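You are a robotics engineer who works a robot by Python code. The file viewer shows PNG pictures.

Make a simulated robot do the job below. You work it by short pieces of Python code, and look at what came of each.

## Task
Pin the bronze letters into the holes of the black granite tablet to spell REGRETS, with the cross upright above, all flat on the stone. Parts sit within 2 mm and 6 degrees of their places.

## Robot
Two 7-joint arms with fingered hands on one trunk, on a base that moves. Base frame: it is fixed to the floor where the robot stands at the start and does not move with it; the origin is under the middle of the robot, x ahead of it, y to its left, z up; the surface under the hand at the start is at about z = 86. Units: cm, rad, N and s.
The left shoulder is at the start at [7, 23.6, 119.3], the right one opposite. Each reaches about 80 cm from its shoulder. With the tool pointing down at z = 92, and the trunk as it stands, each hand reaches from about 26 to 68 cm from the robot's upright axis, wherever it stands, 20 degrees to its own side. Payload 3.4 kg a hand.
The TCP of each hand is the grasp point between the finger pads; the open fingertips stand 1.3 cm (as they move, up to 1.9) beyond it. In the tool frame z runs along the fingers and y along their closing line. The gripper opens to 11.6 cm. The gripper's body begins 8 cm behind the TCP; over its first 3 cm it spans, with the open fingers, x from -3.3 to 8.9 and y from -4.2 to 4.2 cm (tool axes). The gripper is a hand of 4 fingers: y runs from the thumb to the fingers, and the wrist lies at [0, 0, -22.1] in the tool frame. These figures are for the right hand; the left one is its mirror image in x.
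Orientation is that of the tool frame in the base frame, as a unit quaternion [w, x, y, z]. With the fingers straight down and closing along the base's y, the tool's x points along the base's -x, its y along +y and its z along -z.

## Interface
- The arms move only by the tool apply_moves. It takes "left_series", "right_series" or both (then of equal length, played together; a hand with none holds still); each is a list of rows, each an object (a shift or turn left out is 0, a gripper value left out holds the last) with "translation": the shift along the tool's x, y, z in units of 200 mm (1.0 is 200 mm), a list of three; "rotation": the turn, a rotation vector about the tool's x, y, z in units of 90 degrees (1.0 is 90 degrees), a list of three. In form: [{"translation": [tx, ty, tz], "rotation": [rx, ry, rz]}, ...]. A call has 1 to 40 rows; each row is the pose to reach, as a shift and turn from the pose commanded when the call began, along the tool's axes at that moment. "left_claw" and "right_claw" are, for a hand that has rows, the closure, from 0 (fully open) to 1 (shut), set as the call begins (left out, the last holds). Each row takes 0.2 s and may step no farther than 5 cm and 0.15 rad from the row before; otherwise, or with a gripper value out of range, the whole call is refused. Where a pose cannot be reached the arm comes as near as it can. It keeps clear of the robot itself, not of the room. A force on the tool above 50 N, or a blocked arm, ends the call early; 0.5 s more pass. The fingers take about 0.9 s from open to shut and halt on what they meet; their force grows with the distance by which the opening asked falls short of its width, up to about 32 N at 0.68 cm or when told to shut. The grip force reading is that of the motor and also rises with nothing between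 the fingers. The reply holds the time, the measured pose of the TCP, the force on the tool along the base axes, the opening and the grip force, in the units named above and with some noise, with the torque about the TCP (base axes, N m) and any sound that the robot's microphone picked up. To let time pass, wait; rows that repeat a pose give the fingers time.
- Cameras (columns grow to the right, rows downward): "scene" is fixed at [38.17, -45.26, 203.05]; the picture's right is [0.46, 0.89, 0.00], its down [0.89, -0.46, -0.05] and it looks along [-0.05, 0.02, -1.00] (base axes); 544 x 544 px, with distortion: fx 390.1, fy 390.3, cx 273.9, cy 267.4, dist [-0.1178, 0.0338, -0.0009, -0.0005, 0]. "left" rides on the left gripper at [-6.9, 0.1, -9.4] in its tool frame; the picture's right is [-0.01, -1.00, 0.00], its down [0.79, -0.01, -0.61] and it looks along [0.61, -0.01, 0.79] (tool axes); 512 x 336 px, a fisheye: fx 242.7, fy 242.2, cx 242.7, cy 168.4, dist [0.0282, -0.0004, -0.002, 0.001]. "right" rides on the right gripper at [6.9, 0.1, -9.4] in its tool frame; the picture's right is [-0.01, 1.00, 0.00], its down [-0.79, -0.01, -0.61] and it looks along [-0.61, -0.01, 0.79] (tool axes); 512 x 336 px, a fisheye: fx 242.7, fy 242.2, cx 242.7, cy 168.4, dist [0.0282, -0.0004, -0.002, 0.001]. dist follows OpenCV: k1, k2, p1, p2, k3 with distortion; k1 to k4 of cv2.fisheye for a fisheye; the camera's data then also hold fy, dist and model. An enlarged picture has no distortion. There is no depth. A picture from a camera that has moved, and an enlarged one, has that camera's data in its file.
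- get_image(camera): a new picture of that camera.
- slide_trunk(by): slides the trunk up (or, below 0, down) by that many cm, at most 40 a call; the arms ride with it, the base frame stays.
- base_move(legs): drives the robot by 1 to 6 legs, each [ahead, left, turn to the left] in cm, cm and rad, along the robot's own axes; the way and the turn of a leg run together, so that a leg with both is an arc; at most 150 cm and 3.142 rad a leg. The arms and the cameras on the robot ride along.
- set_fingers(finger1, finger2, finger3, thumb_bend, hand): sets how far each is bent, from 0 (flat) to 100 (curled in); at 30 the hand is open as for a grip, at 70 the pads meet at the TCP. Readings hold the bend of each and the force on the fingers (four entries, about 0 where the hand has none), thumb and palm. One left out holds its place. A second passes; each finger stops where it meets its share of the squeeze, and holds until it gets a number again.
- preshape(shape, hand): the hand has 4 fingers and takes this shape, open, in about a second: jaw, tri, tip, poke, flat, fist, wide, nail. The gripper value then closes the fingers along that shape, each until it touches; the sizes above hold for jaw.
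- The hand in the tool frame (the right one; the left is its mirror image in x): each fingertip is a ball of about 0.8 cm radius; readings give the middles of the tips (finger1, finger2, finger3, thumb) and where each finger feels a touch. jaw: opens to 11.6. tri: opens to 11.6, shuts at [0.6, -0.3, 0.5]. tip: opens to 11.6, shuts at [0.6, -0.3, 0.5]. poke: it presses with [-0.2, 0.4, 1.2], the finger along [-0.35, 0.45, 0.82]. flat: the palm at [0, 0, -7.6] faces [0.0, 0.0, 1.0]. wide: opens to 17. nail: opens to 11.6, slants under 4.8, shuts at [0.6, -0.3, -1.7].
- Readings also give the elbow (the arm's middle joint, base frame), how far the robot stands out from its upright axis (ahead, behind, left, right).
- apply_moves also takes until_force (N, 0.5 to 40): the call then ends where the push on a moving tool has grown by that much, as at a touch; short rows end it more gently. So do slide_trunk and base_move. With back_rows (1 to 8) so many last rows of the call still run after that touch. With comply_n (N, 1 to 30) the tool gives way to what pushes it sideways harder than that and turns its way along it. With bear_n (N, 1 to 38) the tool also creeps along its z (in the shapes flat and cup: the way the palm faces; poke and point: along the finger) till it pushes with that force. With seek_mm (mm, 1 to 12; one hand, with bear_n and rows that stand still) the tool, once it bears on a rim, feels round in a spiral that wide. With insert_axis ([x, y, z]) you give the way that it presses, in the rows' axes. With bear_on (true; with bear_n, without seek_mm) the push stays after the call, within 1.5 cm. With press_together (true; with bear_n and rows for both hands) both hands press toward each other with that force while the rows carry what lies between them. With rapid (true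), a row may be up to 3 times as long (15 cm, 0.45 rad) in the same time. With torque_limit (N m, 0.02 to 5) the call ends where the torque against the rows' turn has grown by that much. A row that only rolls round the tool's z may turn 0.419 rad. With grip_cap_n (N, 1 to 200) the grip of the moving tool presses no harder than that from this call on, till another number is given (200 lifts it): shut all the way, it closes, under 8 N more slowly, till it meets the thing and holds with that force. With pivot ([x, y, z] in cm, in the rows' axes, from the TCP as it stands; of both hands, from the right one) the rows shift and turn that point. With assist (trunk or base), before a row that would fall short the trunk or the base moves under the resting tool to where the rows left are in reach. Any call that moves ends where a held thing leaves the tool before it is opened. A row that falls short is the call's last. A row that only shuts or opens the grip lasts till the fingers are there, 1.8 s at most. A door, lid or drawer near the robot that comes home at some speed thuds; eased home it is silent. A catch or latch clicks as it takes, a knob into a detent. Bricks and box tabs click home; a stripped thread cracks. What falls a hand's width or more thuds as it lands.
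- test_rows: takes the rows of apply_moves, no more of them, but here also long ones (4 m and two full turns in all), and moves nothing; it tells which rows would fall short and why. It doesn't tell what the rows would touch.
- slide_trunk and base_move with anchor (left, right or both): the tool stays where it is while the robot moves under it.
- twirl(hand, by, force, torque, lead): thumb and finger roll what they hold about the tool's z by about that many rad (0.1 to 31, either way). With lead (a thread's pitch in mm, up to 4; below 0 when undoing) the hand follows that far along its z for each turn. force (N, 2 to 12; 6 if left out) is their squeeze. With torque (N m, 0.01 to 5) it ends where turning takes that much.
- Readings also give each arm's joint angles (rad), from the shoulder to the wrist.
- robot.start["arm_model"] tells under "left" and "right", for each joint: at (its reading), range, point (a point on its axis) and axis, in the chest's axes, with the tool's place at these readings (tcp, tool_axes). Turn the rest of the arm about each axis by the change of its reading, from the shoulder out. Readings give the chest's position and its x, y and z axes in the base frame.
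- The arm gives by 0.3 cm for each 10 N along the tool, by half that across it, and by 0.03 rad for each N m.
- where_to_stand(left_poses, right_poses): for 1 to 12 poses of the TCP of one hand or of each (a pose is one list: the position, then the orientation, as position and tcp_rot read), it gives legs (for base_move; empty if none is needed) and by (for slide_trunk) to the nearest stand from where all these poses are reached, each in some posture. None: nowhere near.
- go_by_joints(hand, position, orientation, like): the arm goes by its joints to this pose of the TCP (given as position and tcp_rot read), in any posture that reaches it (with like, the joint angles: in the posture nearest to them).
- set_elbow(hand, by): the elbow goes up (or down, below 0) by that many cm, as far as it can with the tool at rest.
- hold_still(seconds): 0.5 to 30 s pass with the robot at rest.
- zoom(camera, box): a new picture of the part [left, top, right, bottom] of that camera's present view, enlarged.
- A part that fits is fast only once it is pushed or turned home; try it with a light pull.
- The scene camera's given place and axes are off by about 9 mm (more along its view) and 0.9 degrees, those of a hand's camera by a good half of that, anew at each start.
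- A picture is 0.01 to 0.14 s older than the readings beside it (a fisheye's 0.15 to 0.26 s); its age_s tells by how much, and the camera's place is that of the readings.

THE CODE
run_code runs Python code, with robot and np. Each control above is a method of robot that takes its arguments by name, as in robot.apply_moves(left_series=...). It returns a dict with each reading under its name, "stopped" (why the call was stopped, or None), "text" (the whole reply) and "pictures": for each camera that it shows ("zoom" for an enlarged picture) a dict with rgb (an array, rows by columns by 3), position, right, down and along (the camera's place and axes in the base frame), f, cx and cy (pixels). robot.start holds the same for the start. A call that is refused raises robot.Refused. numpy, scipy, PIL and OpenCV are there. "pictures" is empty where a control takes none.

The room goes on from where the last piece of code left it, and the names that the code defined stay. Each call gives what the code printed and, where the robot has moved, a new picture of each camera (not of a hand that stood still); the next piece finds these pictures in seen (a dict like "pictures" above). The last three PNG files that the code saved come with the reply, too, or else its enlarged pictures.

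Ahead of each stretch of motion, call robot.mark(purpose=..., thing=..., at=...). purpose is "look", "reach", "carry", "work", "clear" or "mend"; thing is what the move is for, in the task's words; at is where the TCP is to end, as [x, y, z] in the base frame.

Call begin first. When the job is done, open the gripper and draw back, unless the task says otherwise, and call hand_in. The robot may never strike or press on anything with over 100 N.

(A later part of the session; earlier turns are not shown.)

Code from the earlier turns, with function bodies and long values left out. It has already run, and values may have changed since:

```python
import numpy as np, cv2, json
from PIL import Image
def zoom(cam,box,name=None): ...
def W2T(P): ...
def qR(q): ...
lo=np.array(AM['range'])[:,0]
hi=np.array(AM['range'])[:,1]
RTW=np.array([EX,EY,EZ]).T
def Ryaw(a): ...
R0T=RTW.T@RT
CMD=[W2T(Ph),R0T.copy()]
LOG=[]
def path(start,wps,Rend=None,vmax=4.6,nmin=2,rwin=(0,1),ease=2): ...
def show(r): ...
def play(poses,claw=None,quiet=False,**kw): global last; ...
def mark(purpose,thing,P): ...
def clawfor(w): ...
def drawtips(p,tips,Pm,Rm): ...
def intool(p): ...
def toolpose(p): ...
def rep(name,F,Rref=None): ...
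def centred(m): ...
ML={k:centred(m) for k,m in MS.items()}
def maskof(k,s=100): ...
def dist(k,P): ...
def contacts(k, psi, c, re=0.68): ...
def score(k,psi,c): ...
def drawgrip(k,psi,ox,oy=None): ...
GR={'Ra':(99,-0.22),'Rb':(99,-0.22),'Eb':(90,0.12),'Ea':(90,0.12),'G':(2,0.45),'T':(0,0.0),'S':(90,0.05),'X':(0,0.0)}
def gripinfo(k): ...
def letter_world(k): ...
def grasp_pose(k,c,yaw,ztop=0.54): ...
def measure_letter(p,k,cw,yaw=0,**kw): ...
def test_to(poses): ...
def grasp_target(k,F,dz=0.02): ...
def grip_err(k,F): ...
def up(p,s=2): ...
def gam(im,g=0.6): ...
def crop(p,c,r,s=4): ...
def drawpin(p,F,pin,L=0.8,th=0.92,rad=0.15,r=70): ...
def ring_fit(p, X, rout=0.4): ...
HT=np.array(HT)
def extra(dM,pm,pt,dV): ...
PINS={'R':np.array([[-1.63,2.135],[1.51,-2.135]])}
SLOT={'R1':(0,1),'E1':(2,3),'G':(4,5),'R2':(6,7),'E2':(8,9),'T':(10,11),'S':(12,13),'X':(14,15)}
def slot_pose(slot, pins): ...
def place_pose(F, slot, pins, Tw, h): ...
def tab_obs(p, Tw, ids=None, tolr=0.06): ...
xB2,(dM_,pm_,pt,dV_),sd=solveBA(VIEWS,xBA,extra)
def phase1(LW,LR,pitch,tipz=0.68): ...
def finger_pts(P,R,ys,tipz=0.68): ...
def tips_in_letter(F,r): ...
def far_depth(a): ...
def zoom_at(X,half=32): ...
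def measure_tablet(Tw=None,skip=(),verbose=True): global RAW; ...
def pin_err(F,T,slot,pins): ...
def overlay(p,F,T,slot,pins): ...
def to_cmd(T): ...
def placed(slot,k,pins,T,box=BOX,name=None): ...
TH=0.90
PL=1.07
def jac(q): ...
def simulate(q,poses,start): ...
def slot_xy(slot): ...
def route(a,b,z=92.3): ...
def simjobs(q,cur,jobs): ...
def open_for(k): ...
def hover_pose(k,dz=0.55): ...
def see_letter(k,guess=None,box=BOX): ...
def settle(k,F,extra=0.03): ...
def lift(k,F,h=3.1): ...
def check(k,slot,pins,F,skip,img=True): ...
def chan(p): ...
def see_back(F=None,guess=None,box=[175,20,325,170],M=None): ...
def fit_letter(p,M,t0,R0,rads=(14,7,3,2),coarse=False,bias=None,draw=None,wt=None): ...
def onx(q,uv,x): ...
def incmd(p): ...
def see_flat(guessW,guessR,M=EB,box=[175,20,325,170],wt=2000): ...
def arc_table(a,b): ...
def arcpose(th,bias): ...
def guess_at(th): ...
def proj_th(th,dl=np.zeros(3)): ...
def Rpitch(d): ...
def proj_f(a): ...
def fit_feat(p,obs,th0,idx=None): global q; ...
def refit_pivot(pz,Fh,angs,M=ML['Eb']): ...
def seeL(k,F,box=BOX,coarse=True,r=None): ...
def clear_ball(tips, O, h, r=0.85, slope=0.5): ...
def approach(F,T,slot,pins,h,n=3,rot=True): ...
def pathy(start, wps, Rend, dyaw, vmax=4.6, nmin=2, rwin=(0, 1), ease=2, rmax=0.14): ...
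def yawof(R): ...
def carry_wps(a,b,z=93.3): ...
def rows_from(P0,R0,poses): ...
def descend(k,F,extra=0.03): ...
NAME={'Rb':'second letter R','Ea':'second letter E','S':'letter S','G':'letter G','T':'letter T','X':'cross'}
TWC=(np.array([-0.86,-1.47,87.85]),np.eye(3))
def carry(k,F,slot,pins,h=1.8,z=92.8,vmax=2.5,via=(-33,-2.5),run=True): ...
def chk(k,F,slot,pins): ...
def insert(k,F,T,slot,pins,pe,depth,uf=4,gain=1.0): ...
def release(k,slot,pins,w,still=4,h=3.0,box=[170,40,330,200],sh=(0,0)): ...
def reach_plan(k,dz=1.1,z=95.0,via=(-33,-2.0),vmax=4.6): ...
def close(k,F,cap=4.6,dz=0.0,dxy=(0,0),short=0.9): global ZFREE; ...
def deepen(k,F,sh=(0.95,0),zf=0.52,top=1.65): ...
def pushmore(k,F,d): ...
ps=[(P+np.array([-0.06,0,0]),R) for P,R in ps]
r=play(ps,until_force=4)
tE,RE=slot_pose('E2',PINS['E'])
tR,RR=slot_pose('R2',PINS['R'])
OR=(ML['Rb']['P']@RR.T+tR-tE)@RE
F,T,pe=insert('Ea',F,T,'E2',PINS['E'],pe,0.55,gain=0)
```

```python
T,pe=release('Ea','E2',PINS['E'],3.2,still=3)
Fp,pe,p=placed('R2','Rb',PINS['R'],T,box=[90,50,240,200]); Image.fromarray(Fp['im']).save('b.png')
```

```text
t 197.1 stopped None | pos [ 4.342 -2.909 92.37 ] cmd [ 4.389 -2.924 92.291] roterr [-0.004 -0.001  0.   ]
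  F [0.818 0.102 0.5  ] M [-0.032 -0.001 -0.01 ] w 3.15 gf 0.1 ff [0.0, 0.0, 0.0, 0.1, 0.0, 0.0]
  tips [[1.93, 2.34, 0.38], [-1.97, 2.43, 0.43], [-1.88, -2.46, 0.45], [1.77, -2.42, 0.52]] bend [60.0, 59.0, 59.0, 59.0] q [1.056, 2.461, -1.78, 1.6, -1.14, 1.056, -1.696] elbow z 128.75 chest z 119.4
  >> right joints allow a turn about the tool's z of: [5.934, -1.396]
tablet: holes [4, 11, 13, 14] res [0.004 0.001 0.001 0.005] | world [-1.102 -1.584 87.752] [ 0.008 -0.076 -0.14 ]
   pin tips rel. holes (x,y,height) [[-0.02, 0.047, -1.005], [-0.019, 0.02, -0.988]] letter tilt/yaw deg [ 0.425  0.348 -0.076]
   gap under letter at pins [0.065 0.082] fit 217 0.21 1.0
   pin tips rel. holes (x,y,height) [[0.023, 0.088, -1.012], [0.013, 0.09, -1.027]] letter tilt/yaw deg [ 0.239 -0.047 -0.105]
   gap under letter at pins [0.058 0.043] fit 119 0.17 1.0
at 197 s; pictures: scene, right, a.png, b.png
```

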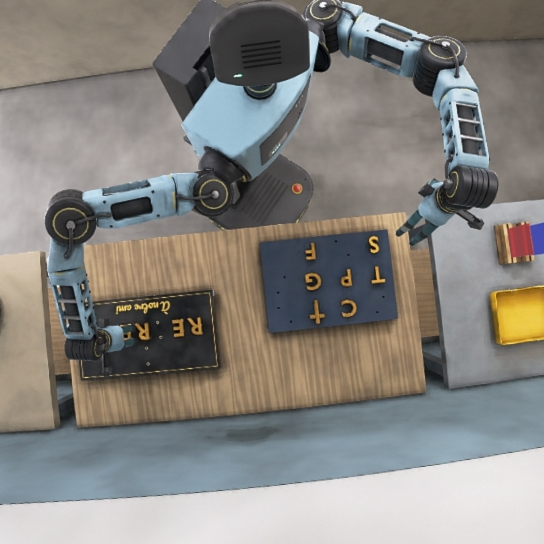

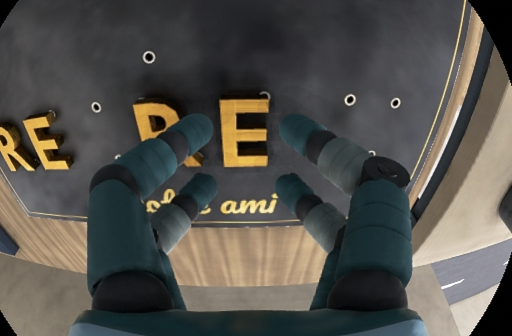

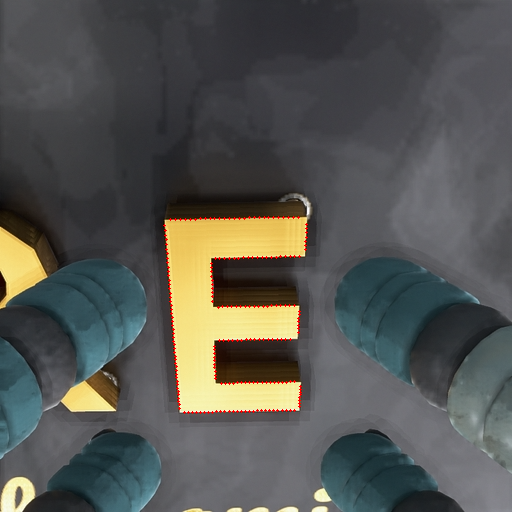

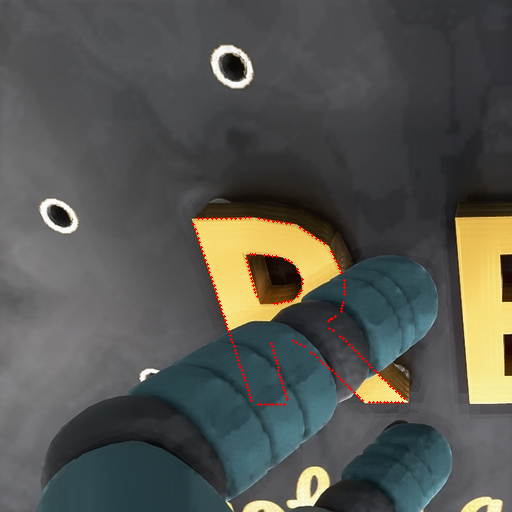

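```python
DONE=[0,1,2,3,6,7,8,9]
print(HT.round(3).tolist())
def drawgrip(k,psi_d,off,pins=None):
    GR[k]=(psi_d,off); psi,gc,s,a=gripinfo(k); im=np.full((420,420,3),255,np.uint8); f=lambda X:(int(210+X[0]*50),int(210-X[1]*50))
    for X in ML[k]['P']: cv2.circle(im,f(X),1,(0,0,0),-1)
    ux=np.array([np.cos(psi),np.sin(psi)]); uy=np.array([np.sin(psi),-np.cos(psi)])
    for (sx,sy),d in zip([(1,1),(-1,1),(-1,-1),(1,-1)],s):
        cv2.circle(im,f(gc+1.9*sx*ux+sy*d*uy),31,(255,0,0),1)
    if pins is not None:
        for X in pins: cv2.circle(im,f(X),9,(0,160,0),2)
    print(k,GR[k],gc,s,a); return im
Hs=HT[:,:2]*(1+pt[4])
ims=[]
for k,sl in (('S','S'),('G','G'),('T','T'),('X','X')):
    h=Hs[list(SLOT[sl])]; print(k,h,h[1]-h[0],ML[k]['P'].min(0),ML[k]['P'].max(0))
    ims.append(drawgrip(k,*GR[k]))
Image.fromarray(np.vstack([np.hstack(ims[:2]),np.hstack(ims[2:])])).save('a.png')
print(W2T(r['left_position']),RTW.T@qR(r['left_tcp_rot']),W2T(r['left_elbow']),W2T(r['chest position']))
```

```text
[[-16.864, 0.698, 0.0], [-13.679, -3.629, 0.0], [-11.44, -3.63, 0.0], [-9.074, 0.706, 0.0], [-4.642, 0.778, 0.0], [-4.091, -3.645, 0.0], [-1.026, 0.725, 0.0], [2.158, -3.61, 0.0], [4.403, -3.609, 0.0], [6.773, 0.743, 0.0], [10.442, -3.597, 0.0], [12.457, 0.749, 0.0], [15.246, -3.621, 0.0], [16.091, 0.783, 0.0], [-0.014, 3.654, 0.0], [-0.008, 8.344, 0.0]]
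S [[15.045 -3.573]
 [15.879  0.773]] [0.834 4.346] [-1.375 -2.416  0.   ] [1.375 2.416 0.   ]
S (90, 0.05) [-0.025  0.05 ] [1.885 1.905 1.975 1.815] [  0.    -14.033  -0.     15.785]
G [[-4.58   0.768]
 [-4.037 -3.597]] [ 0.543 -4.364] [-2.175 -2.431  0.   ] [2.175 2.431 0.   ]
G (2, 0.45) [ 0.452 -0.039] [2.645 2.525 2.555 2.615] [ 24.906 -34.702 -42.756  25.751]
T [[10.304 -3.55 ]
 [12.293  0.739]] [1.988 4.289] [-2.004 -2.378  0.   ] [2.004 2.378 0.   ]
T (0, 0.0) [0.   1.96] [1.06 1.06 1.06 1.06] [ 0.    -0.    -0.005  0.   ]
X [[-0.014  3.606]
 [-0.008  8.234]] [0.006 4.628] [-2.123 -3.399  0.   ] [2.123 3.399 0.   ]
X (0, 0.0) [0.    1.285] [1.145 1.125 1.135 1.135] [10.633  0.    -6.198  2.501]
[-74.795 -24.647 116.07 ] [[ 0.771 -0.637 -0.003]
 [-0.637 -0.771 -0.002]
 [-0.001  0.004 -1.   ]] [-78.569 -53.224 127.39 ] [-37.451 -55.684 119.4  ]
at 197 s; pictures: a.png
```

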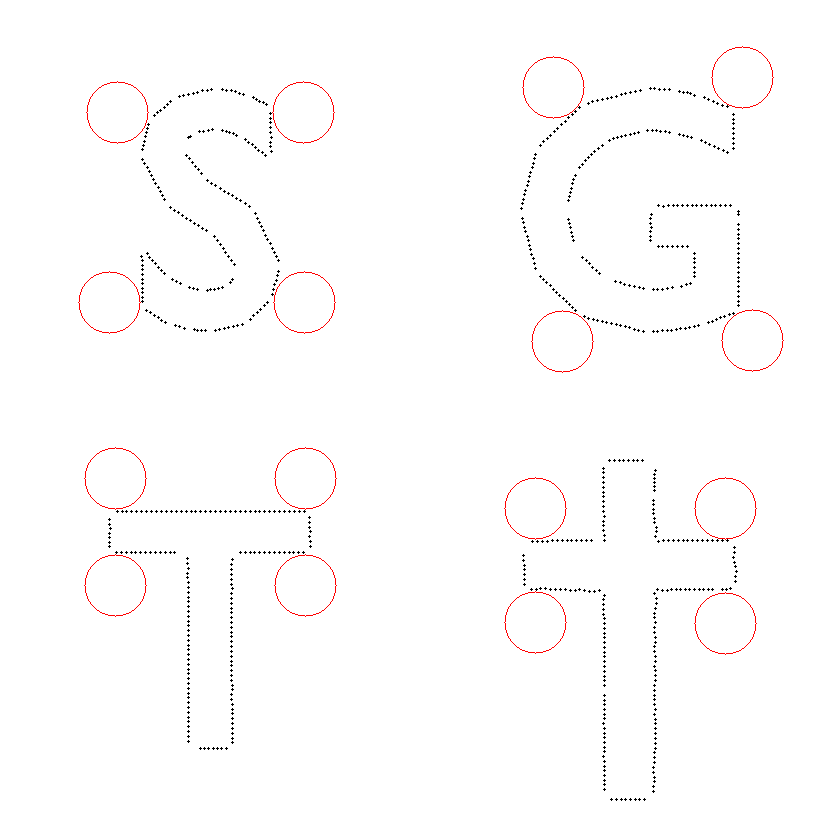

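```python
for i,(P,R_,r_) in enumerate(LOG[:34]):
    print(i,r_['time'],P.round(1),'w',r_['right_grip_width'],'tips',r_['right_fingertips'],'ff',r_['right_finger forces'][:5],'touch',r_.get('right_touch'))
```

```text
0 7.9 [-44.8  -3.5  94. ] w 6.26 tips [[1.85, 3.98, 0.42], [-1.84, 3.92, 0.41], [-1.93, -3.85, 0.38], [1.95, -4.01, 0.44]] ff [0.0, 0.0, 0.1, 0.0, 0.0] touch None
1 12.0 [-45.5  -3.6  88.2] w 6.29 tips [[1.85, 3.98, 0.42], [-1.84, 3.92, 0.41], [-1.91, -3.99, 0.38], [1.95, -4.01, 0.44]] ff [0.0, 0.0, 0.1, 0.1, 0.0] touch None
2 12.7 [-45.5  -3.7  89.1] w 6.27 tips [[1.92, 3.9, 0.43], [-1.84, 3.92, 0.41], [-1.91, -3.99, 0.38], [1.95, -4.01, 0.44]] ff [2.9, 1.8, 0.6, 0.0, 1.1] touch [[1.79, 4.37, 1.36], [-1.81, 4.36, 1.28], [-1.83, -4.42, 1.34], [1.86, -4.33, 1.32]]
3 15.0 [-45.5  -3.6  89.4] w 5.98 tips [[1.92, 3.77, 0.62], [-1.84, 3.92, 0.41], [-1.91, -3.99, 0.38], [1.77, -3.66, 0.58]] ff [0.5, 0.1, 0.0, 0.0, 0.0] touch [[1.55, 4.08, 1.5], None, None, None]
4 15.8 [-45.3  -3.7  89.3] w 5.87 tips [[1.99, 3.73, 0.49], [-1.88, 3.79, 0.35], [-1.9, -3.8, 0.39], [1.85, -3.68, 0.42]] ff [1.4, 0.1, 0.0, 0.0, 0.0] touch [[2.12, 4.08, 1.34], None, None, None]
5 18.1 [-45.3  -3.7  89.3] w 4.01 tips [[1.88, 3.02, 0.46], [-1.89, 2.35, 0.42], [-1.94, -2.49, 0.34], [1.83, -3.02, 0.54]] ff [4.7, 0.0, 0.1, 0.0, 4.3] touch [[1.96, 2.83, 0.89], None, None, [1.99, -2.48, 0.54]]
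6 19.0 [-45.3  -3.7  89.3] w 3.47 tips [[1.95, 2.89, 0.33], [-1.87, 0.51, -0.21], [-1.89, -0.68, -0.18], [1.8, -2.8, 0.37]] ff [16.1, 0.0, 0.0, 0.0, 17.1] touch [[1.9, 2.53, 0.61], None, None, [1.8, -2.28, 0.43]]
7 20.2 [-45.3  -3.7  89.9] w 3.24 tips [[1.89, 2.43, 0.3], [-1.89, 0.68, -0.01], [-1.91, -0.7, -0.09], [1.83, -2.59, 0.36]] ff [14.9, 0.0, 0.1, 0.0, 12.9] touch [[1.73, 2.5, 1.04], None, None, [1.89, -2.14, 0.4]]
8 21.0 [-45.3  -3.7  89.5] w 3.26 tips [[1.93, 2.36, 0.3], [-1.83, 0.8, -0.11], [-1.89, -0.92, 0.07], [1.83, -2.59, 0.36]] ff [16.0, 0.0, 0.0, 0.0, 12.8] touch [[1.78, 2.4, 1.11], None, None, [1.76, -2.2, 0.37]]
9 23.4 [-45.3  -3.6  89.5] w 5.81 tips [[1.93, 3.69, 0.54], [-1.85, 3.69, 0.55], [-1.82, -3.65, 0.51], [1.88, -3.68, 0.37]] ff [0.0, 0.0, 0.0, 0.0, 0.0] touch None
10 23.9 [-45.2  -3.6  89.3] w 5.81 tips [[1.93, 3.69, 0.54], [-1.84, 3.66, 0.53], [-1.82, -3.65, 0.51], [1.88, -3.68, 0.37]] ff [0.6, 1.0, 0.1, 0.0, 0.0] touch [[2.12, 4.09, 1.29], [-1.68, 3.98, 1.38], None, None]
11 26.2 [-45.2  -3.6  89.3] w 4.07 tips [[1.89, 2.92, 0.52], [-1.87, 2.54, 0.49], [-1.81, -2.53, 0.42], [1.84, -2.87, 0.51]] ff [5.9, 0.1, 0.0, 0.0, 3.4] touch [[2.01, 2.75, 0.85], None, None, [1.92, -2.4, 0.55]]
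12 27.4 [-45.2  -3.6  89.9] w 3.74 tips [[1.89, 2.92, 0.52], [-1.93, 2.26, 0.42], [-1.96, -2.13, 0.43], [1.84, -2.87, 0.51]] ff [4.8, 0.1, 0.0, 0.0, 5.2] touch [[1.83, 2.49, 0.57], None, None, [1.77, -2.26, 0.65]]
13 29.5 [-45.2  -3.6  89.5] w 3.9 tips [[1.93, 3.2, 0.52], [-1.94, 2.22, 0.39], [-1.86, -2.08, 0.44], [1.76, -2.83, 0.5]] ff [3.4, 0.1, 0.0, 0.1, 3.9] touch [[1.86, 2.41, 0.59], None, None, [1.83, -2.25, 0.67]]
14 31.8 [-45.2  -3.6  91.7] w 6.23 tips [[1.95, 3.85, 0.5], [-1.97, 3.82, 0.5], [-1.88, -3.9, 0.51], [1.83, -3.86, 0.5]] ff [0.0, 0.1, 0.0, 0.0, 0.1] touch None
15 36.0 [-42.5  -3.9  90.9] w 4.69 tips [[1.93, 3.15, 0.47], [-1.88, 3.19, 0.43], [-1.91, -3.06, 0.49], [1.78, -3.18, 0.45]] ff [0.0, 0.0, 0.0, 0.0, 0.0] touch None
16 37.8 [-42.3  -3.9  89.4] w 4.69 tips [[1.93, 3.15, 0.47], [-1.88, 3.19, 0.43], [-1.91, -3.06, 0.49], [1.78, -3.18, 0.45]] ff [1.1, 0.1, 0.8, 0.0, 0.1] touch [[1.82, 3.4, 1.46], None, [-1.83, -3.34, 1.32], None]
17 39.4 [-42.3  -3.9  89.4] w 2.99 tips [[1.87, 2.01, 0.44], [-1.91, 2.25, 0.44], [-1.92, -2.51, 0.48], [1.84, -2.0, 0.34]] ff [4.3, 6.1, 9.7, 0.0, 2.6] touch [[1.79, 1.46, 0.39], [-2.08, 1.69, 0.33], [-1.76, -2.17, 0.75], [1.68, -1.34, 0.39]]
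18 40.7 [-42.3  -3.9  90.1] w 2.98 tips [[1.87, 2.01, 0.44], [-1.91, 2.25, 0.44], [-1.92, -2.51, 0.48], [1.84, -2.0, 0.34]] ff [4.2, 6.1, 7.5, 0.1, 2.7] touch [[1.74, 1.4, 0.31], [-2.12, 1.74, 0.37], [-1.79, -1.92, 0.49], [1.67, -1.26, 0.37]]
19 42.0 [-42.3  -3.9  92.4] w 3.0 tips [[1.87, 2.01, 0.44], [-1.91, 2.25, 0.44], [-1.92, -2.51, 0.48], [1.84, -2.0, 0.34]] ff [4.1, 6.0, 7.4, 0.0, 2.6] touch [[1.8, 1.41, 0.41], [-2.06, 1.71, 0.41], [-1.84, -1.99, 0.52], [1.66, -1.34, 0.34]]
20 43.8 [-16.1  -3.1  91.7] w 1.69 tips [[1.94, 0.94, 0.2], [-1.86, 1.11, 0.23], [-1.87, -1.07, 0.22], [1.79, -1.44, 0.3]] ff [0.0, 0.1, 0.0, 0.0, 0.0] touch None
21 45.9 [-26.5  -1.7  90.9] w 1.96 tips [[1.89, 1.79, 0.5], [-1.91, 1.74, 0.47], [-1.89, -1.77, 0.54], [1.8, -1.78, 0.54]] ff [0.0, 0.0, 0.0, 0.0, 0.0] touch None
22 48.7 [-25.6  -2.1  88.6] w 4.17 tips [[1.95, 2.83, 0.5], [-1.89, 3.43, 0.53], [-1.87, -3.35, 0.47], [1.74, -2.74, 0.49]] ff [0.0, 0.1, 0.1, 0.0, 0.0] touch None
23 49.4 [-25.6  -2.1  88.4] w 4.15 tips [[1.95, 2.83, 0.5], [-1.89, 3.43, 0.53], [-1.87, -3.35, 0.47], [1.74, -2.74, 0.49]] ff [0.0, 0.0, 0.0, 0.0, 1.2] touch [None, None, None, [2.32, -3.1, 1.36]]
24 49.9 [-25.6  -2.1  88.5] w 4.22 tips [[1.95, 2.83, 0.5], [-1.89, 3.43, 0.53], [-1.87, -3.35, 0.47], [1.89, -2.94, 0.49]] ff [0.0, 0.0, 0.1, 0.0, 0.2] touch None
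25 54.4 [-26.9  -2.2  88.2] w 2.39 tips [[1.9, 2.47, 0.7], [-1.89, 3.43, 0.53], [-1.87, -3.35, 0.47], [1.81, -1.51, 0.56]] ff [5.7, 0.0, 0.0, 0.0, 5.5] touch [[1.84, 1.83, 0.71], None, None, [1.76, -0.94, 0.56]]
26 57.0 [-26.9  -2.2  91.4] w 2.4 tips [[1.9, 2.47, 0.7], [-1.95, 2.56, 0.39], [-1.87, -2.21, 0.36], [1.91, -1.51, 0.54]] ff [4.8, 2.8, 2.4, 0.0, 5.4] touch [[1.8, 1.83, 0.76], [-2.05, 2.0, 0.39], [-1.61, -1.79, 0.31], [1.74, -0.91, 0.61]]
27 59.0 [-16.4  -3.4  91. ] w 2.4 tips [[1.9, 2.47, 0.7], [-1.95, 2.56, 0.39], [-1.87, -2.21, 0.36], [1.91, -1.51, 0.54]] ff [4.7, 2.6, 2.5, 0.0, 5.2] touch [[1.82, 1.78, 0.72], [-2.1, 1.96, 0.42], [-1.56, -1.71, 0.25], [1.7, -0.85, 0.63]]
28 59.9 [-16.3  -3.5  90.2] w 2.4 tips [[1.9, 2.47, 0.7], [-1.95, 2.56, 0.39], [-1.87, -2.21, 0.36], [1.91, -1.51, 0.54]] ff [4.8, 2.7, 2.6, 0.1, 5.3] touch [[1.78, 1.79, 0.69], [-2.1, 2.04, 0.49], [-1.57, -1.67, 0.31], [1.65, -0.85, 0.61]]
29 61.7 [-16.5  -3.5  89.7] w 2.4 tips [[1.9, 2.47, 0.7], [-1.95, 2.56, 0.39], [-1.87, -2.21, 0.36], [1.91, -1.51, 0.54]] ff [4.7, 2.9, 2.4, 0.0, 5.7] touch [[1.82, 1.83, 0.69], [-2.07, 1.97, 0.43], [-1.68, -1.64, 0.27], [1.71, -0.92, 0.56]]
30 63.2 [-16.5  -3.5  89.5] w 2.4 tips [[1.95, 2.41, 0.63], [-1.95, 2.56, 0.39], [-1.87, -2.21, 0.36], [1.91, -1.51, 0.54]] ff [9.2, 2.8, 2.5, 0.0, 5.2] touch [[1.94, 2.29, 1.13], [-2.04, 2.09, 0.44], [-1.64, -1.6, 0.34], [1.72, -0.99, 0.67]]
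31 64.9 [-16.5  -3.5  90.8] w 5.26 tips [[1.9, 3.36, 0.48], [-1.96, 3.41, 0.46], [-1.92, -3.42, 0.44], [1.88, -3.45, 0.49]] ff [0.0, 0.0, 0.0, 0.0, 0.0] touch None
32 67.5 [-42.  -12.2  89.9] w 3.82 tips [[1.9, 2.68, 0.49], [-1.94, 2.78, 0.49], [-1.86, -2.83, 0.53], [1.87, -2.64, 0.51]] ff [0.1, 0.0, 0.0, 0.0, 0.0] touch None
33 69.0 [-42.  -12.2  89.2] w 3.85 tips [[1.96, 2.76, 0.51], [-1.93, 2.61, 0.39], [-1.96, -2.7, 0.5], [1.87, -2.64, 0.51]] ff [3.0, 0.0, 0.2, 0.1, 1.4] touch [[1.93, 3.01, 1.32], None, None, [1.8, -3.02, 1.36]]
at 197 s; pictures: none, as the robot has not moved
```

```python
GR['S']=(90,0.05)
ps,Q=reach_plan('S',via=(-33,-3))
PL0=W2T(r['left_position']); RL0=RTW.T@qR(r['left_tcp_rot']); PL1=np.array([-85.5,-47.0,116.0])
n=len(ps); m=11; i=np.arange(m); w=np.minimum(1,np.minimum(i+1,m-i)/3.); sL=np.r_[np.cumsum(w)/w.sum(),np.ones(n-m)]
lrows=[{'translation':[float(v) for v in RL0.T@((PL1-PL0)*a)/20],'rotation':[0,0,0]} for a in sL]
t_=robot.test_rows(right_series=rows_from(CMD[0],CMD[1],ps),left_series=lrows); print(t_['text'][:600])
print(Q[::2])
Fn=dict(t=np.array([0.0,0.0,0.1]),R=R0T.T@Ryaw(-np.radians(90)))
PINS['S']=np.array([[-0.417,-2.173],[0.417,2.173]])
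Pp,Rp=place_pose(Fn,'S',PINS['S'],TWC,1.8); st=(ps[-1][0],ps[-1][1])
pc=path(st,carry_wps(st[0],Pp),Rp,vmax=2.6); Q2=simulate(Q[-1,:7],pc,st); print(len(pc),Pp,np.minimum(Q2[:,:7]-lo,hi-Q2[:,:7]).min(0))
```

```text
22 [-70.293 -21.094  90.426] 3.5900000000001078
right hand would fall short: row 18, 19, 20, 21, 22 (row 18: the arm would meet the other arm; short by 3.0 cm and 0.0 rad; the last pose is in reach with the trunk moved by 5.0 cm; with assist the robot looks for a place from which the rows are in reach)
margin [1.691 0.049 0.821 0.214 0.708 0.048 1.352] end [  0.98    0.313  -1.034   1.573  -2.155   1.854   0.329 105.711]
every row is in reach
left fingertips at the last pose, as now bent (base frame): [[18.7, 17.7, 115.4], [15.4, 15.8, 115.4], [21.8, 4.3, 115.4], [25.1, 6.1, 115.4]]
right fingertips at the last pose, as now bent (base frame): [[40.1, -15.4, 90.0], [36.6, -14.1, 90.0], [38.3, -9.7, 89.9], [41.7, -11.0, 89.9]]
[[  1.032   2.477  -1.745   1.657  -1.144   1.056  -1.65  129.088]
 [  0.936   2.516  -1.609   1.896  -1.174   1.035  -1.419 131.42 ]
 [  0.843   2.472  -1.446   2.105  -1.225   1.005  -1.111 132.71 ]
 [  0.752   2.34   -1.236   2.229  -1.291   1.02   -0.777 132.493]
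 [  0.654   2.129  -0.984   2.291  -1.382   1.111  -0.426 130.242]
 [  0.547   1.777  -0.703   2.292  -1.533   1.348  -0.09  123.764]
 [  0.615   1.24   -0.623   2.229  -1.774   1.75    0.147 112.207]
 [  0.799   0.85   -0.783   2.086  -1.933   1.927   0.285 107.22 ]
 [  0.934   0.541  -0.918   1.853  -2.043   1.959   0.348 106.174]
 [  0.99    0.331  -1.015   1.608  -2.134   1.886   0.339 106.053]
 [  0.98    0.313  -1.034   1.573  -2.155   1.854   0.329 105.711]]
37 [14.602 -2.87  90.65 ] [1.595 0.093 0.601 0.25  0.718 0.075 0.907]
at 197 s; pictures: scene
```

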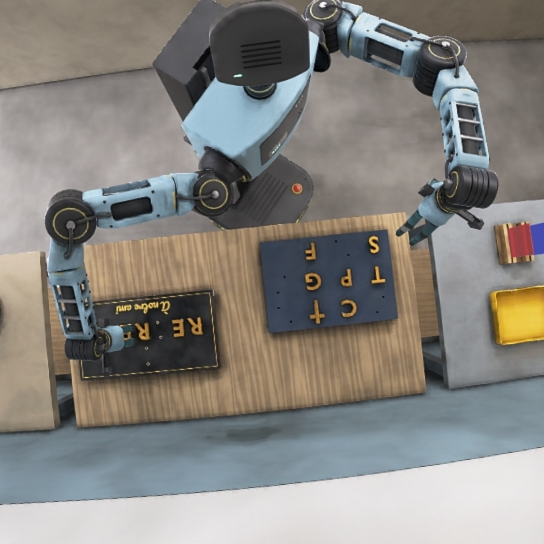

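```python
mark('reach',NAME['S'],ps[-1][0])
r=play(ps,claw=clawfor(open_for('S')+0.1),left_series=lrows)
print(W2T(r['left_position']),r['left_contact_force'])
F=see_letter('S'); Image.fromarray(F['im']).save('a.png'); print(tips_in_letter(F,r))
```

```text
t 202.3 stopped None | pos [-70.441 -21.075  90.11 ] cmd [-70.293 -21.094  90.426] roterr [ 0.004  0.001 -0.006]
  F [-1.041 -0.081  0.3  ] M [ 0.004 -0.009  0.01 ] w 3.65 gf 0.2 ff [0.1, 0.1, 0.0, 0.0, 0.0, 0.0]
  tips [[1.88, 2.75, 0.5], [-1.92, 2.61, 0.41], [-1.97, -2.72, 0.47], [1.8, -2.67, 0.49]] bend [57.0, 57.0, 57.0, 57.0] q [1.136, 0.394, -1.244, 1.59, -1.976, 1.717, 0.414] elbow z 109.26 chest z 119.52
  >> left joints allow a turn about the tool's z of: [2.269, -3.665]
  >> right joints allow a turn about the tool's z of: [2.793, -3.316]
[-85.635 -47.154 115.93 ] [0.4, 0.2, -0.5]
   fit n 180 rms 0.15 good 0.99   grip error (tool frame) [0.121 0.099 1.008] rot [ 0.189 -0.205 -0.225]
[[ 2.65   1.795  0.975]
 [ 2.495 -2.004  1.051]
 [-2.835 -2.033  0.973]
 [-2.771  1.737  0.967]]
at 202 s; pictures: scene, right, left, a.png
```

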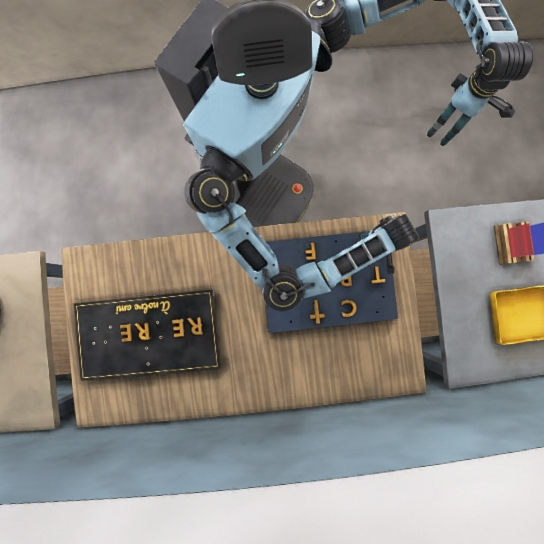

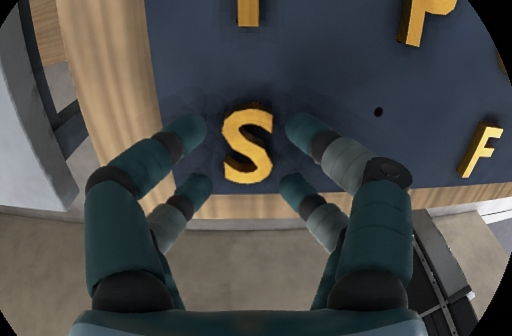

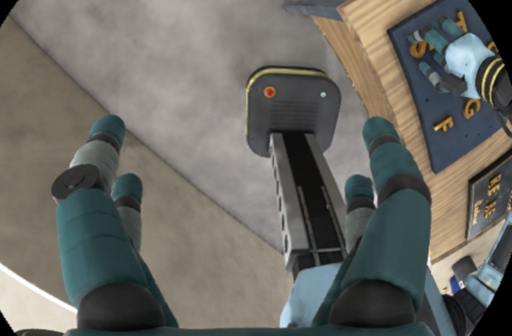

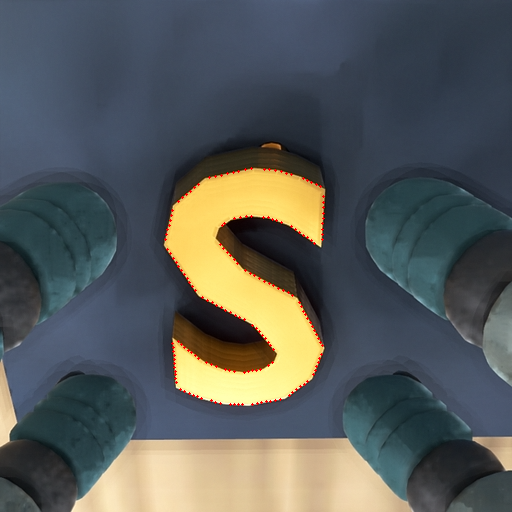

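```python
F['e'][:2]*=0.75
F=descend('S',F,extra=0.0)
```

```text
t 203.6 stopped None | pos [-70.362 -20.809  89.32 ] cmd [-70.219 -21.003  89.418] roterr [ 0.002  0.    -0.006]
  F [1.227 0.153 2.6  ] M [0.021 0.029 0.   ] w 3.66 gf 0.1 ff [1.5, 0.0, 1.6, 0.0, 0.0, 0.0]
  tips [[1.88, 2.75, 0.5], [-1.92, 2.61, 0.41], [-1.97, -2.72, 0.47], [1.8, -2.67, 0.49]] bend [57.0, 57.0, 57.0, 57.0] q [1.124, 0.398, -1.253, 1.581, -1.986, 1.698, 0.405] elbow z 109.17 chest z 119.52
  >> right_touch: [[1.87, 3.03, 1.41], -, [-1.95, -2.89, 1.46], -]
  >> right joints allow a turn about the tool's z of: [2.793, -3.316]
   fit n 161 rms 0.18 good 0.99   grip error (tool frame) [-0.08  -0.037  0.049] rot [ 0.034 -0.119 -0.233]
[[ 2.79   1.999  0.006]
 [ 2.634 -1.801  0.088]
 [-2.696 -1.829  0.025]
 [-2.631  1.941  0.012]]
at 204 s; pictures: scene, right, a.png
```

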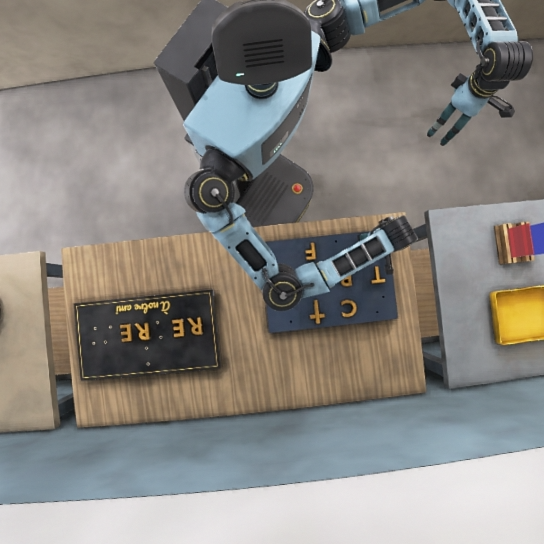

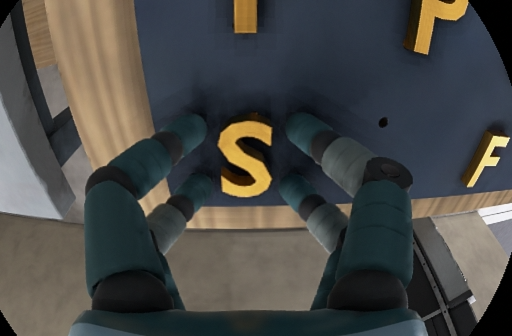

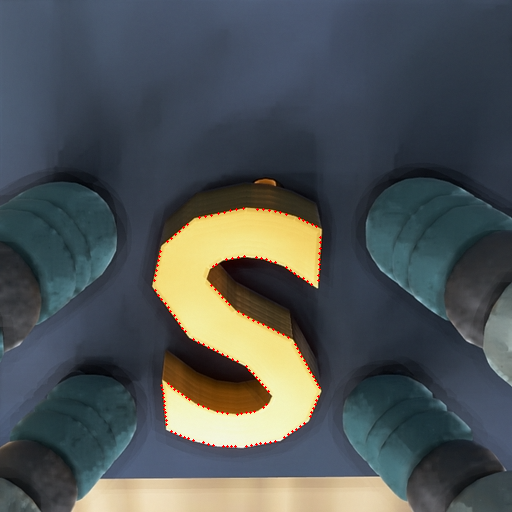

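```python
F=close('S',F,dz=0.0,dxy=(0,-0.06))
```

```text
t 205.2 stopped None | pos [-70.487 -21.093  89.32 ] cmd [-70.219 -21.063  89.418] roterr [ 0.001  0.004 -0.006]
  F [-1.023  1.534  3.2  ] M [-0.02   0.078 -0.03 ] w 2.21 gf 4.6 ff [2.9, 3.9, 7.5, 0.0, 2.8, 0.1]
  tips [[1.94, 1.73, 0.42], [-2.0, 1.86, 0.4], [-1.9, -1.9, 0.54], [1.81, -1.74, 0.43]] bend [63.0, 63.0, 62.0, 63.0] q [1.122, 0.4, -1.251, 1.588, -1.988, 1.696, 0.41] elbow z 109.17 chest z 119.52
  >> right_touch: [[1.75, 1.21, 0.51], [-1.7, 1.38, 0.53], [-1.88, -1.76, 0.94], [1.62, -1.18, 0.54]]
  >> right joints allow a turn about the tool's z of: [2.793, -3.316]
   fit 135 0.23 0.95 t [-0.165  0.004  0.627] world [-70.344 -21.153  88.784] normal(tool) [ 0.007  0.002 -1.   ] yaw(tool) 89.1
[[ 1.779  2.076  0.123]
 [ 1.846 -1.866  0.118]
 [-1.912 -1.705 -0.028]
 [-1.693  2.001  0.107]]
at 205 s; pictures: scene, right, a.png
```

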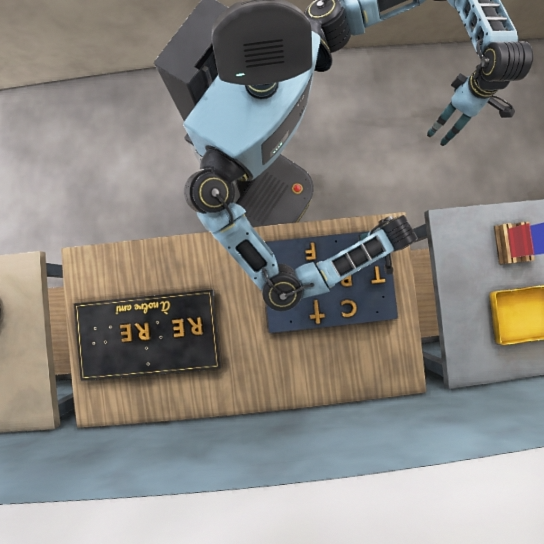

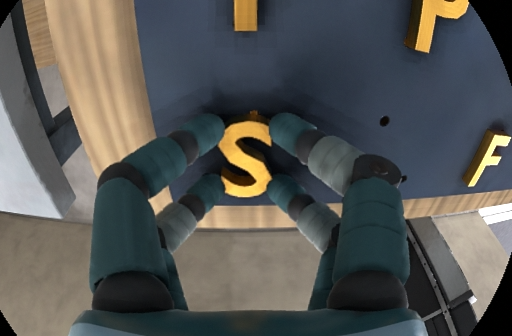

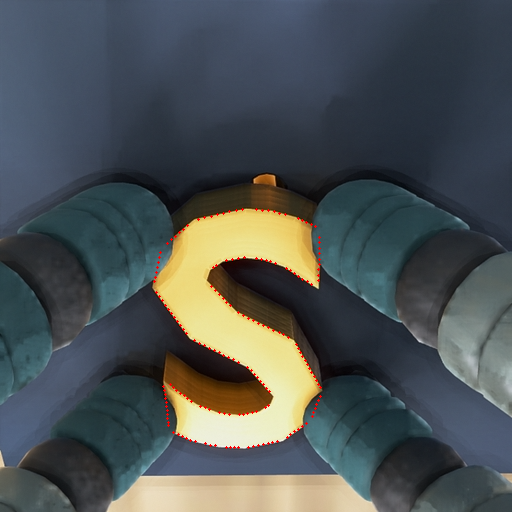

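```python
def deepen(k,F,sh=(0.95,0),zf=0.45,top=1.7):
    c0,Rc=CMD[0].copy(),CMD[1].copy(); sh=np.array(sh,float)
    prof=[(0,0.45),(0,1.15),(0.02,top),(0.45,top),(0.97,top-0.15),(1,1.1),(1,0.78),(1,zf+0.12),(1,zf+0.12),(1,zf+0.12)]
    ps=[(c0+np.r_[sh*a,z],Rc) for a,z in prof]
    mark('carry',NAME[k],ps[-1][0])
    r=play(ps); return seeL(k,F)
def ease(k,F,d=0.12,cap=2.6):
    tg=CMD[0]+[0,0,-d]; r=play([(tg,CMD[1].copy())]*4,grip_cap_n=cap); return seeL(k,F)
F=deepen('S',F)
```

```text
t 207.3 stopped None | pos [-69.398 -20.972  90.21 ] cmd [-69.269 -21.063  89.988] roterr [ 0.002  0.    -0.004]
  F [0.665 1.33  5.7  ] M [-0.024 -0.02  -0.01 ] w 2.29 gf 4.7 ff [3.5, 4.9, 4.1, 0.0, 3.6, 0.1]
  tips [[1.94, 1.73, 0.42], [-2.0, 1.86, 0.4], [-1.9, -1.9, 0.54], [1.81, -1.74, 0.43]] bend [63.0, 63.0, 62.0, 62.0] q [1.126, 0.429, -1.244, 1.637, -1.972, 1.717, 0.426] elbow z 109.09 chest z 119.44
  >> right_touch: [[1.89, 1.13, 0.39], [-1.62, 1.37, 0.36], [-1.86, -1.17, 0.44], [1.57, -1.23, 0.43]]
  >> right joints allow a turn about the tool's z of: [2.793, -3.491]
   fit 151 0.26 0.93 t [-0.144  0.005  0.421] world [-69.304 -21.088  89.747] normal(tool) [ 0.01  -0.006 -1.   ] yaw(tool) 88.9
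[[ 1.784  2.052 -0.089]
 [ 1.839 -1.89  -0.108]
 [-1.919 -1.718 -0.225]
 [-1.688  1.987 -0.08 ]]
at 207 s; pictures: scene, right, a.png
```

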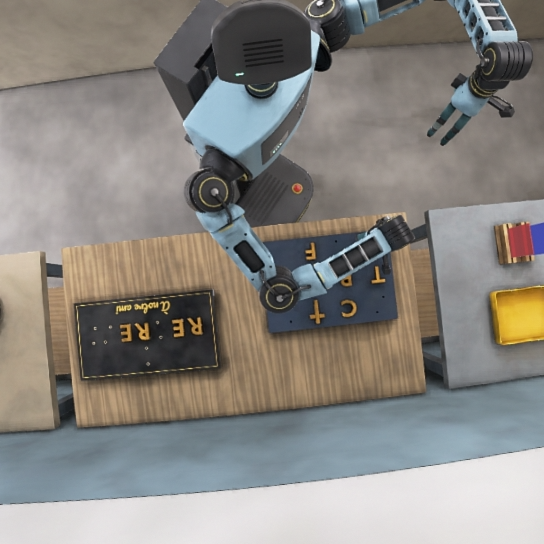

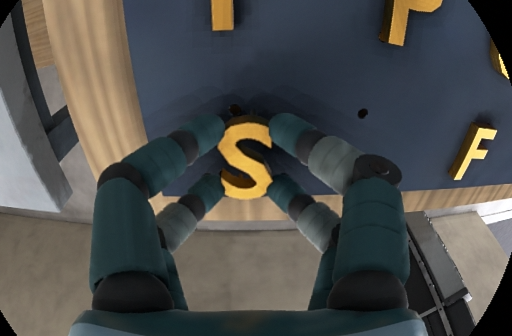

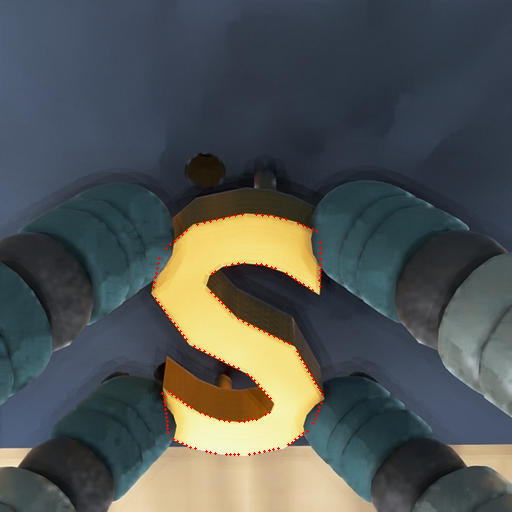

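```python
F=ease('S',F,d=0.2)
pz=zoom('right',[225,100,295,200][:2]+[325,200])
ims=[drawpin(pz,F,pin,L=PL-0.17,th=TH,rad=0.175,r=45) for pin in PINS['S']]
Image.fromarray(np.hstack(ims)).save('b.png')
```

```text
t 208.7 stopped None | pos [-69.312 -20.917  89.82 ] cmd [-69.269 -21.063  89.788] roterr [ 0.002  0.    -0.004]
  F [ 1.128 -0.421  2.3  ] M [-0.039  0.017 -0.01 ] w 2.47 gf 2.0 ff [1.3, 3.0, 2.4, 0.1, 1.7, 0.0]
  tips [[1.9, 1.88, 0.42], [-2.0, 1.86, 0.4], [-1.91, -1.9, 0.36], [1.94, -1.86, 0.4]] bend [63.0, 62.0, 62.0, 62.0] q [1.121, 0.429, -1.248, 1.637, -1.976, 1.712, 0.426] elbow z 108.88 chest z 119.43
  >> right_touch: [[1.88, 1.21, 0.36], [-1.69, 1.26, 0.42], [-1.81, -1.34, 0.46], [1.58, -1.15, 0.36]]
  >> right joints allow a turn about the tool's z of: [2.793, -3.491]
   fit 159 0.19 0.99 t [-0.111  0.009 -0.037] world [-69.36  -21.166  89.774] normal(tool) [ 0.001  0.001 -1.   ] yaw(tool) 89.0
[[ 1.927  1.978 -0.553]
 [ 1.837 -1.921 -0.538]
 [-1.921 -1.764 -0.501]
 [-1.812  2.085 -0.536]]
at 209 s; pictures: scene, right, a.png, b.png
```

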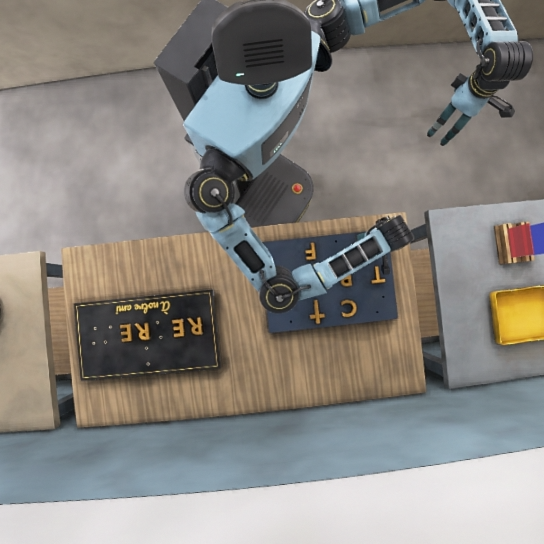

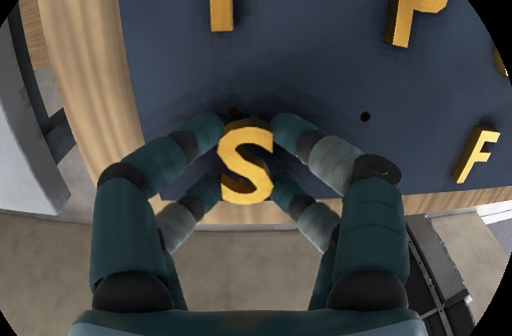

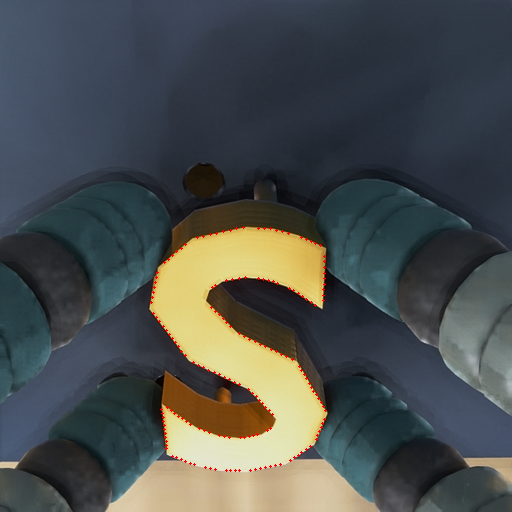

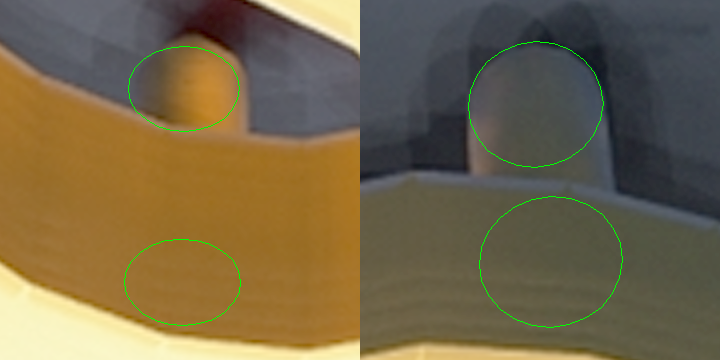

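```python
PINS['S']=np.array([[-0.405,-2.173],[0.429,2.173]])
TWC=(np.array([-1.05,-1.53,87.8]),np.eye(3))
ps=carry('S',F,'S',PINS['S'],z=92.8,via=(-33,-2.5),h=1.85,vmax=2.9)
mark('carry',NAME['S'],ps[-1][0])
r=play(ps,grip_cap_n=5)
F,T,pe=chk('S',F,'S',PINS['S'])
```

```text
37 [14.392 -2.819 90.513] [ 0.081 -0.046 -0.945]
every row is in reach
margin [1.655 0.074 0.649 0.224 0.898 0.236 0.977]
t 217.6 stopped None | pos [14.39  -2.689 90.52 ] cmd [14.392 -2.819 90.513] roterr [-0.003 -0.001 -0.003]
  F [-0.746 -0.289 -0.6  ] M [ 0.008  0.035 -0.01 ] w 2.24 gf 5.4 ff [2.1, 5.3, 3.7, 0.0, 4.0, 0.1]
  tips [[1.81, 1.79, 0.43], [-2.0, 1.86, 0.4], [-1.91, -1.9, 0.36], [1.77, -1.82, 0.54]] bend [64.0, 63.0, 63.0, 63.0] q [1.316, 2.332, -1.92, 1.091, -1.145, 1.197, -2.023] elbow z 122.76 chest z 119.62
  >> right_touch: [[1.76, 1.08, 0.4], [-1.65, 1.28, 0.49], [-1.81, -1.37, 0.46], [1.62, -1.24, 0.39]]
  >> right joints allow a turn about the tool's z of: [5.76, -0.873]
   fit 155 0.25 0.94 t [-0.12  -0.029  0.056] world [14.321 -2.971 90.495] normal(tool) [ 0.007 -0.015 -1.   ] yaw(tool) 87.3
[[ 1.919  1.846 -0.488]
 [ 1.813 -1.963 -0.484]
 [-1.938 -1.699 -0.389]
 [-1.69   1.974 -0.545]]
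tablet: holes [5, 11, 14] res [0.004 0.003 0.006] | world [-1.23  -1.659 87.804] [ 0.005 -0.08  -0.092]
   pin tips rel. holes (x,y,height) [[0.191, 0.087, 0.713], [0.074, 0.108, 0.686]] letter tilt/yaw deg [-0.481 -0.724  1.532]
at 218 s; pictures: scene, right, a.png
```

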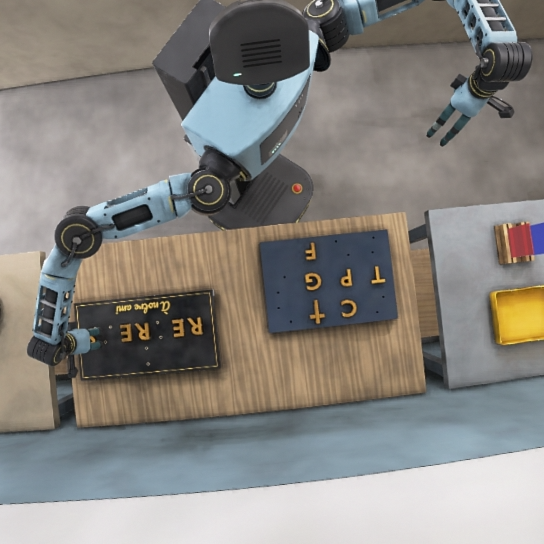

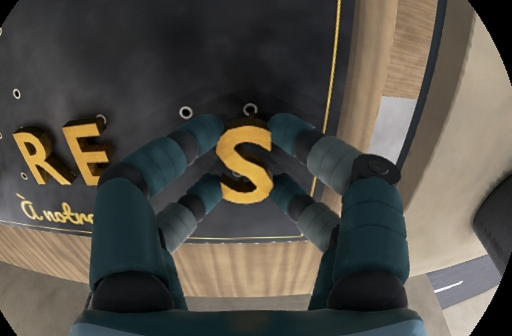

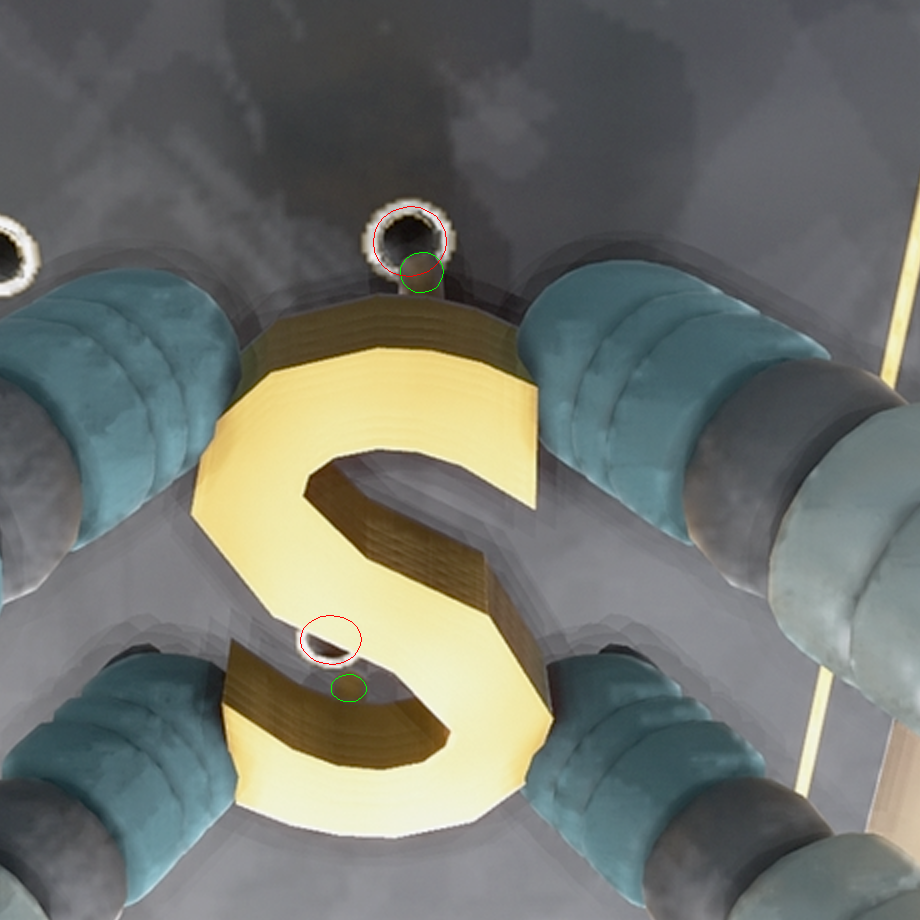

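```python
ps=approach(F,T,'S',PINS['S'],PL+0.22)
ps=[(P+np.array([-0.05,0,0]),R) for P,R in ps]
print(ps[-1][0]-CMD[0]); mark('carry',NAME['S'],ps[-1][0])
r=play(ps,until_force=4)
F,T,pe=chk('S',F,'S',PINS['S'])
```

```text
[-0.152 -0.113 -0.479]
t 219.0 stopped None | pos [14.185 -3.047 90.04 ] cmd [14.24  -2.932 90.034] roterr [-0.007  0.005 -0.001]
  F [-0.388  0.172  0.1  ] M [ 0.009  0.004 -0.02 ] w 2.29 gf 5.2 ff [2.4, 5.1, 3.6, 0.0, 4.3, 0.0]
  tips [[1.81, 1.79, 0.43], [-2.0, 1.86, 0.4], [-1.91, -1.9, 0.36], [1.82, -1.8, 0.33]] bend [64.0, 63.0, 63.0, 63.0] q [1.335, 2.337, -1.939, 1.089, -1.134, 1.189, -2.014] elbow z 122.51 chest z 119.62
  >> right_touch: [[1.75, 1.07, 0.42], [-1.75, 1.3, 0.45], [-1.77, -1.31, 0.41], [1.64, -1.34, 0.45]]
  >> right joints allow a turn about the tool's z of: [5.76, -1.047]
   fit 128 0.25 0.93 t [-0.119 -0.029  0.058] world [14.218 -3.251 89.853] normal(tool) [ 0.005 -0.013 -1.   ] yaw(tool) 87.4
[[ 1.92   1.845 -0.487]
 [ 1.815 -1.964 -0.477]
 [-1.936 -1.701 -0.386]
 [-1.664  2.02  -0.339]]
tablet: holes [5, 11, 14] res [0.006 0.004 0.008] | world [-1.203 -1.671 87.789] [-0.014 -0.093 -0.015]
   pin tips rel. holes (x,y,height) [[-0.032, -0.176, 0.07], [-0.038, -0.175, 0.068]] letter tilt/yaw deg [0.026 0.305 0.08 ]
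at 219 s; pictures: scene, right, a.png
```

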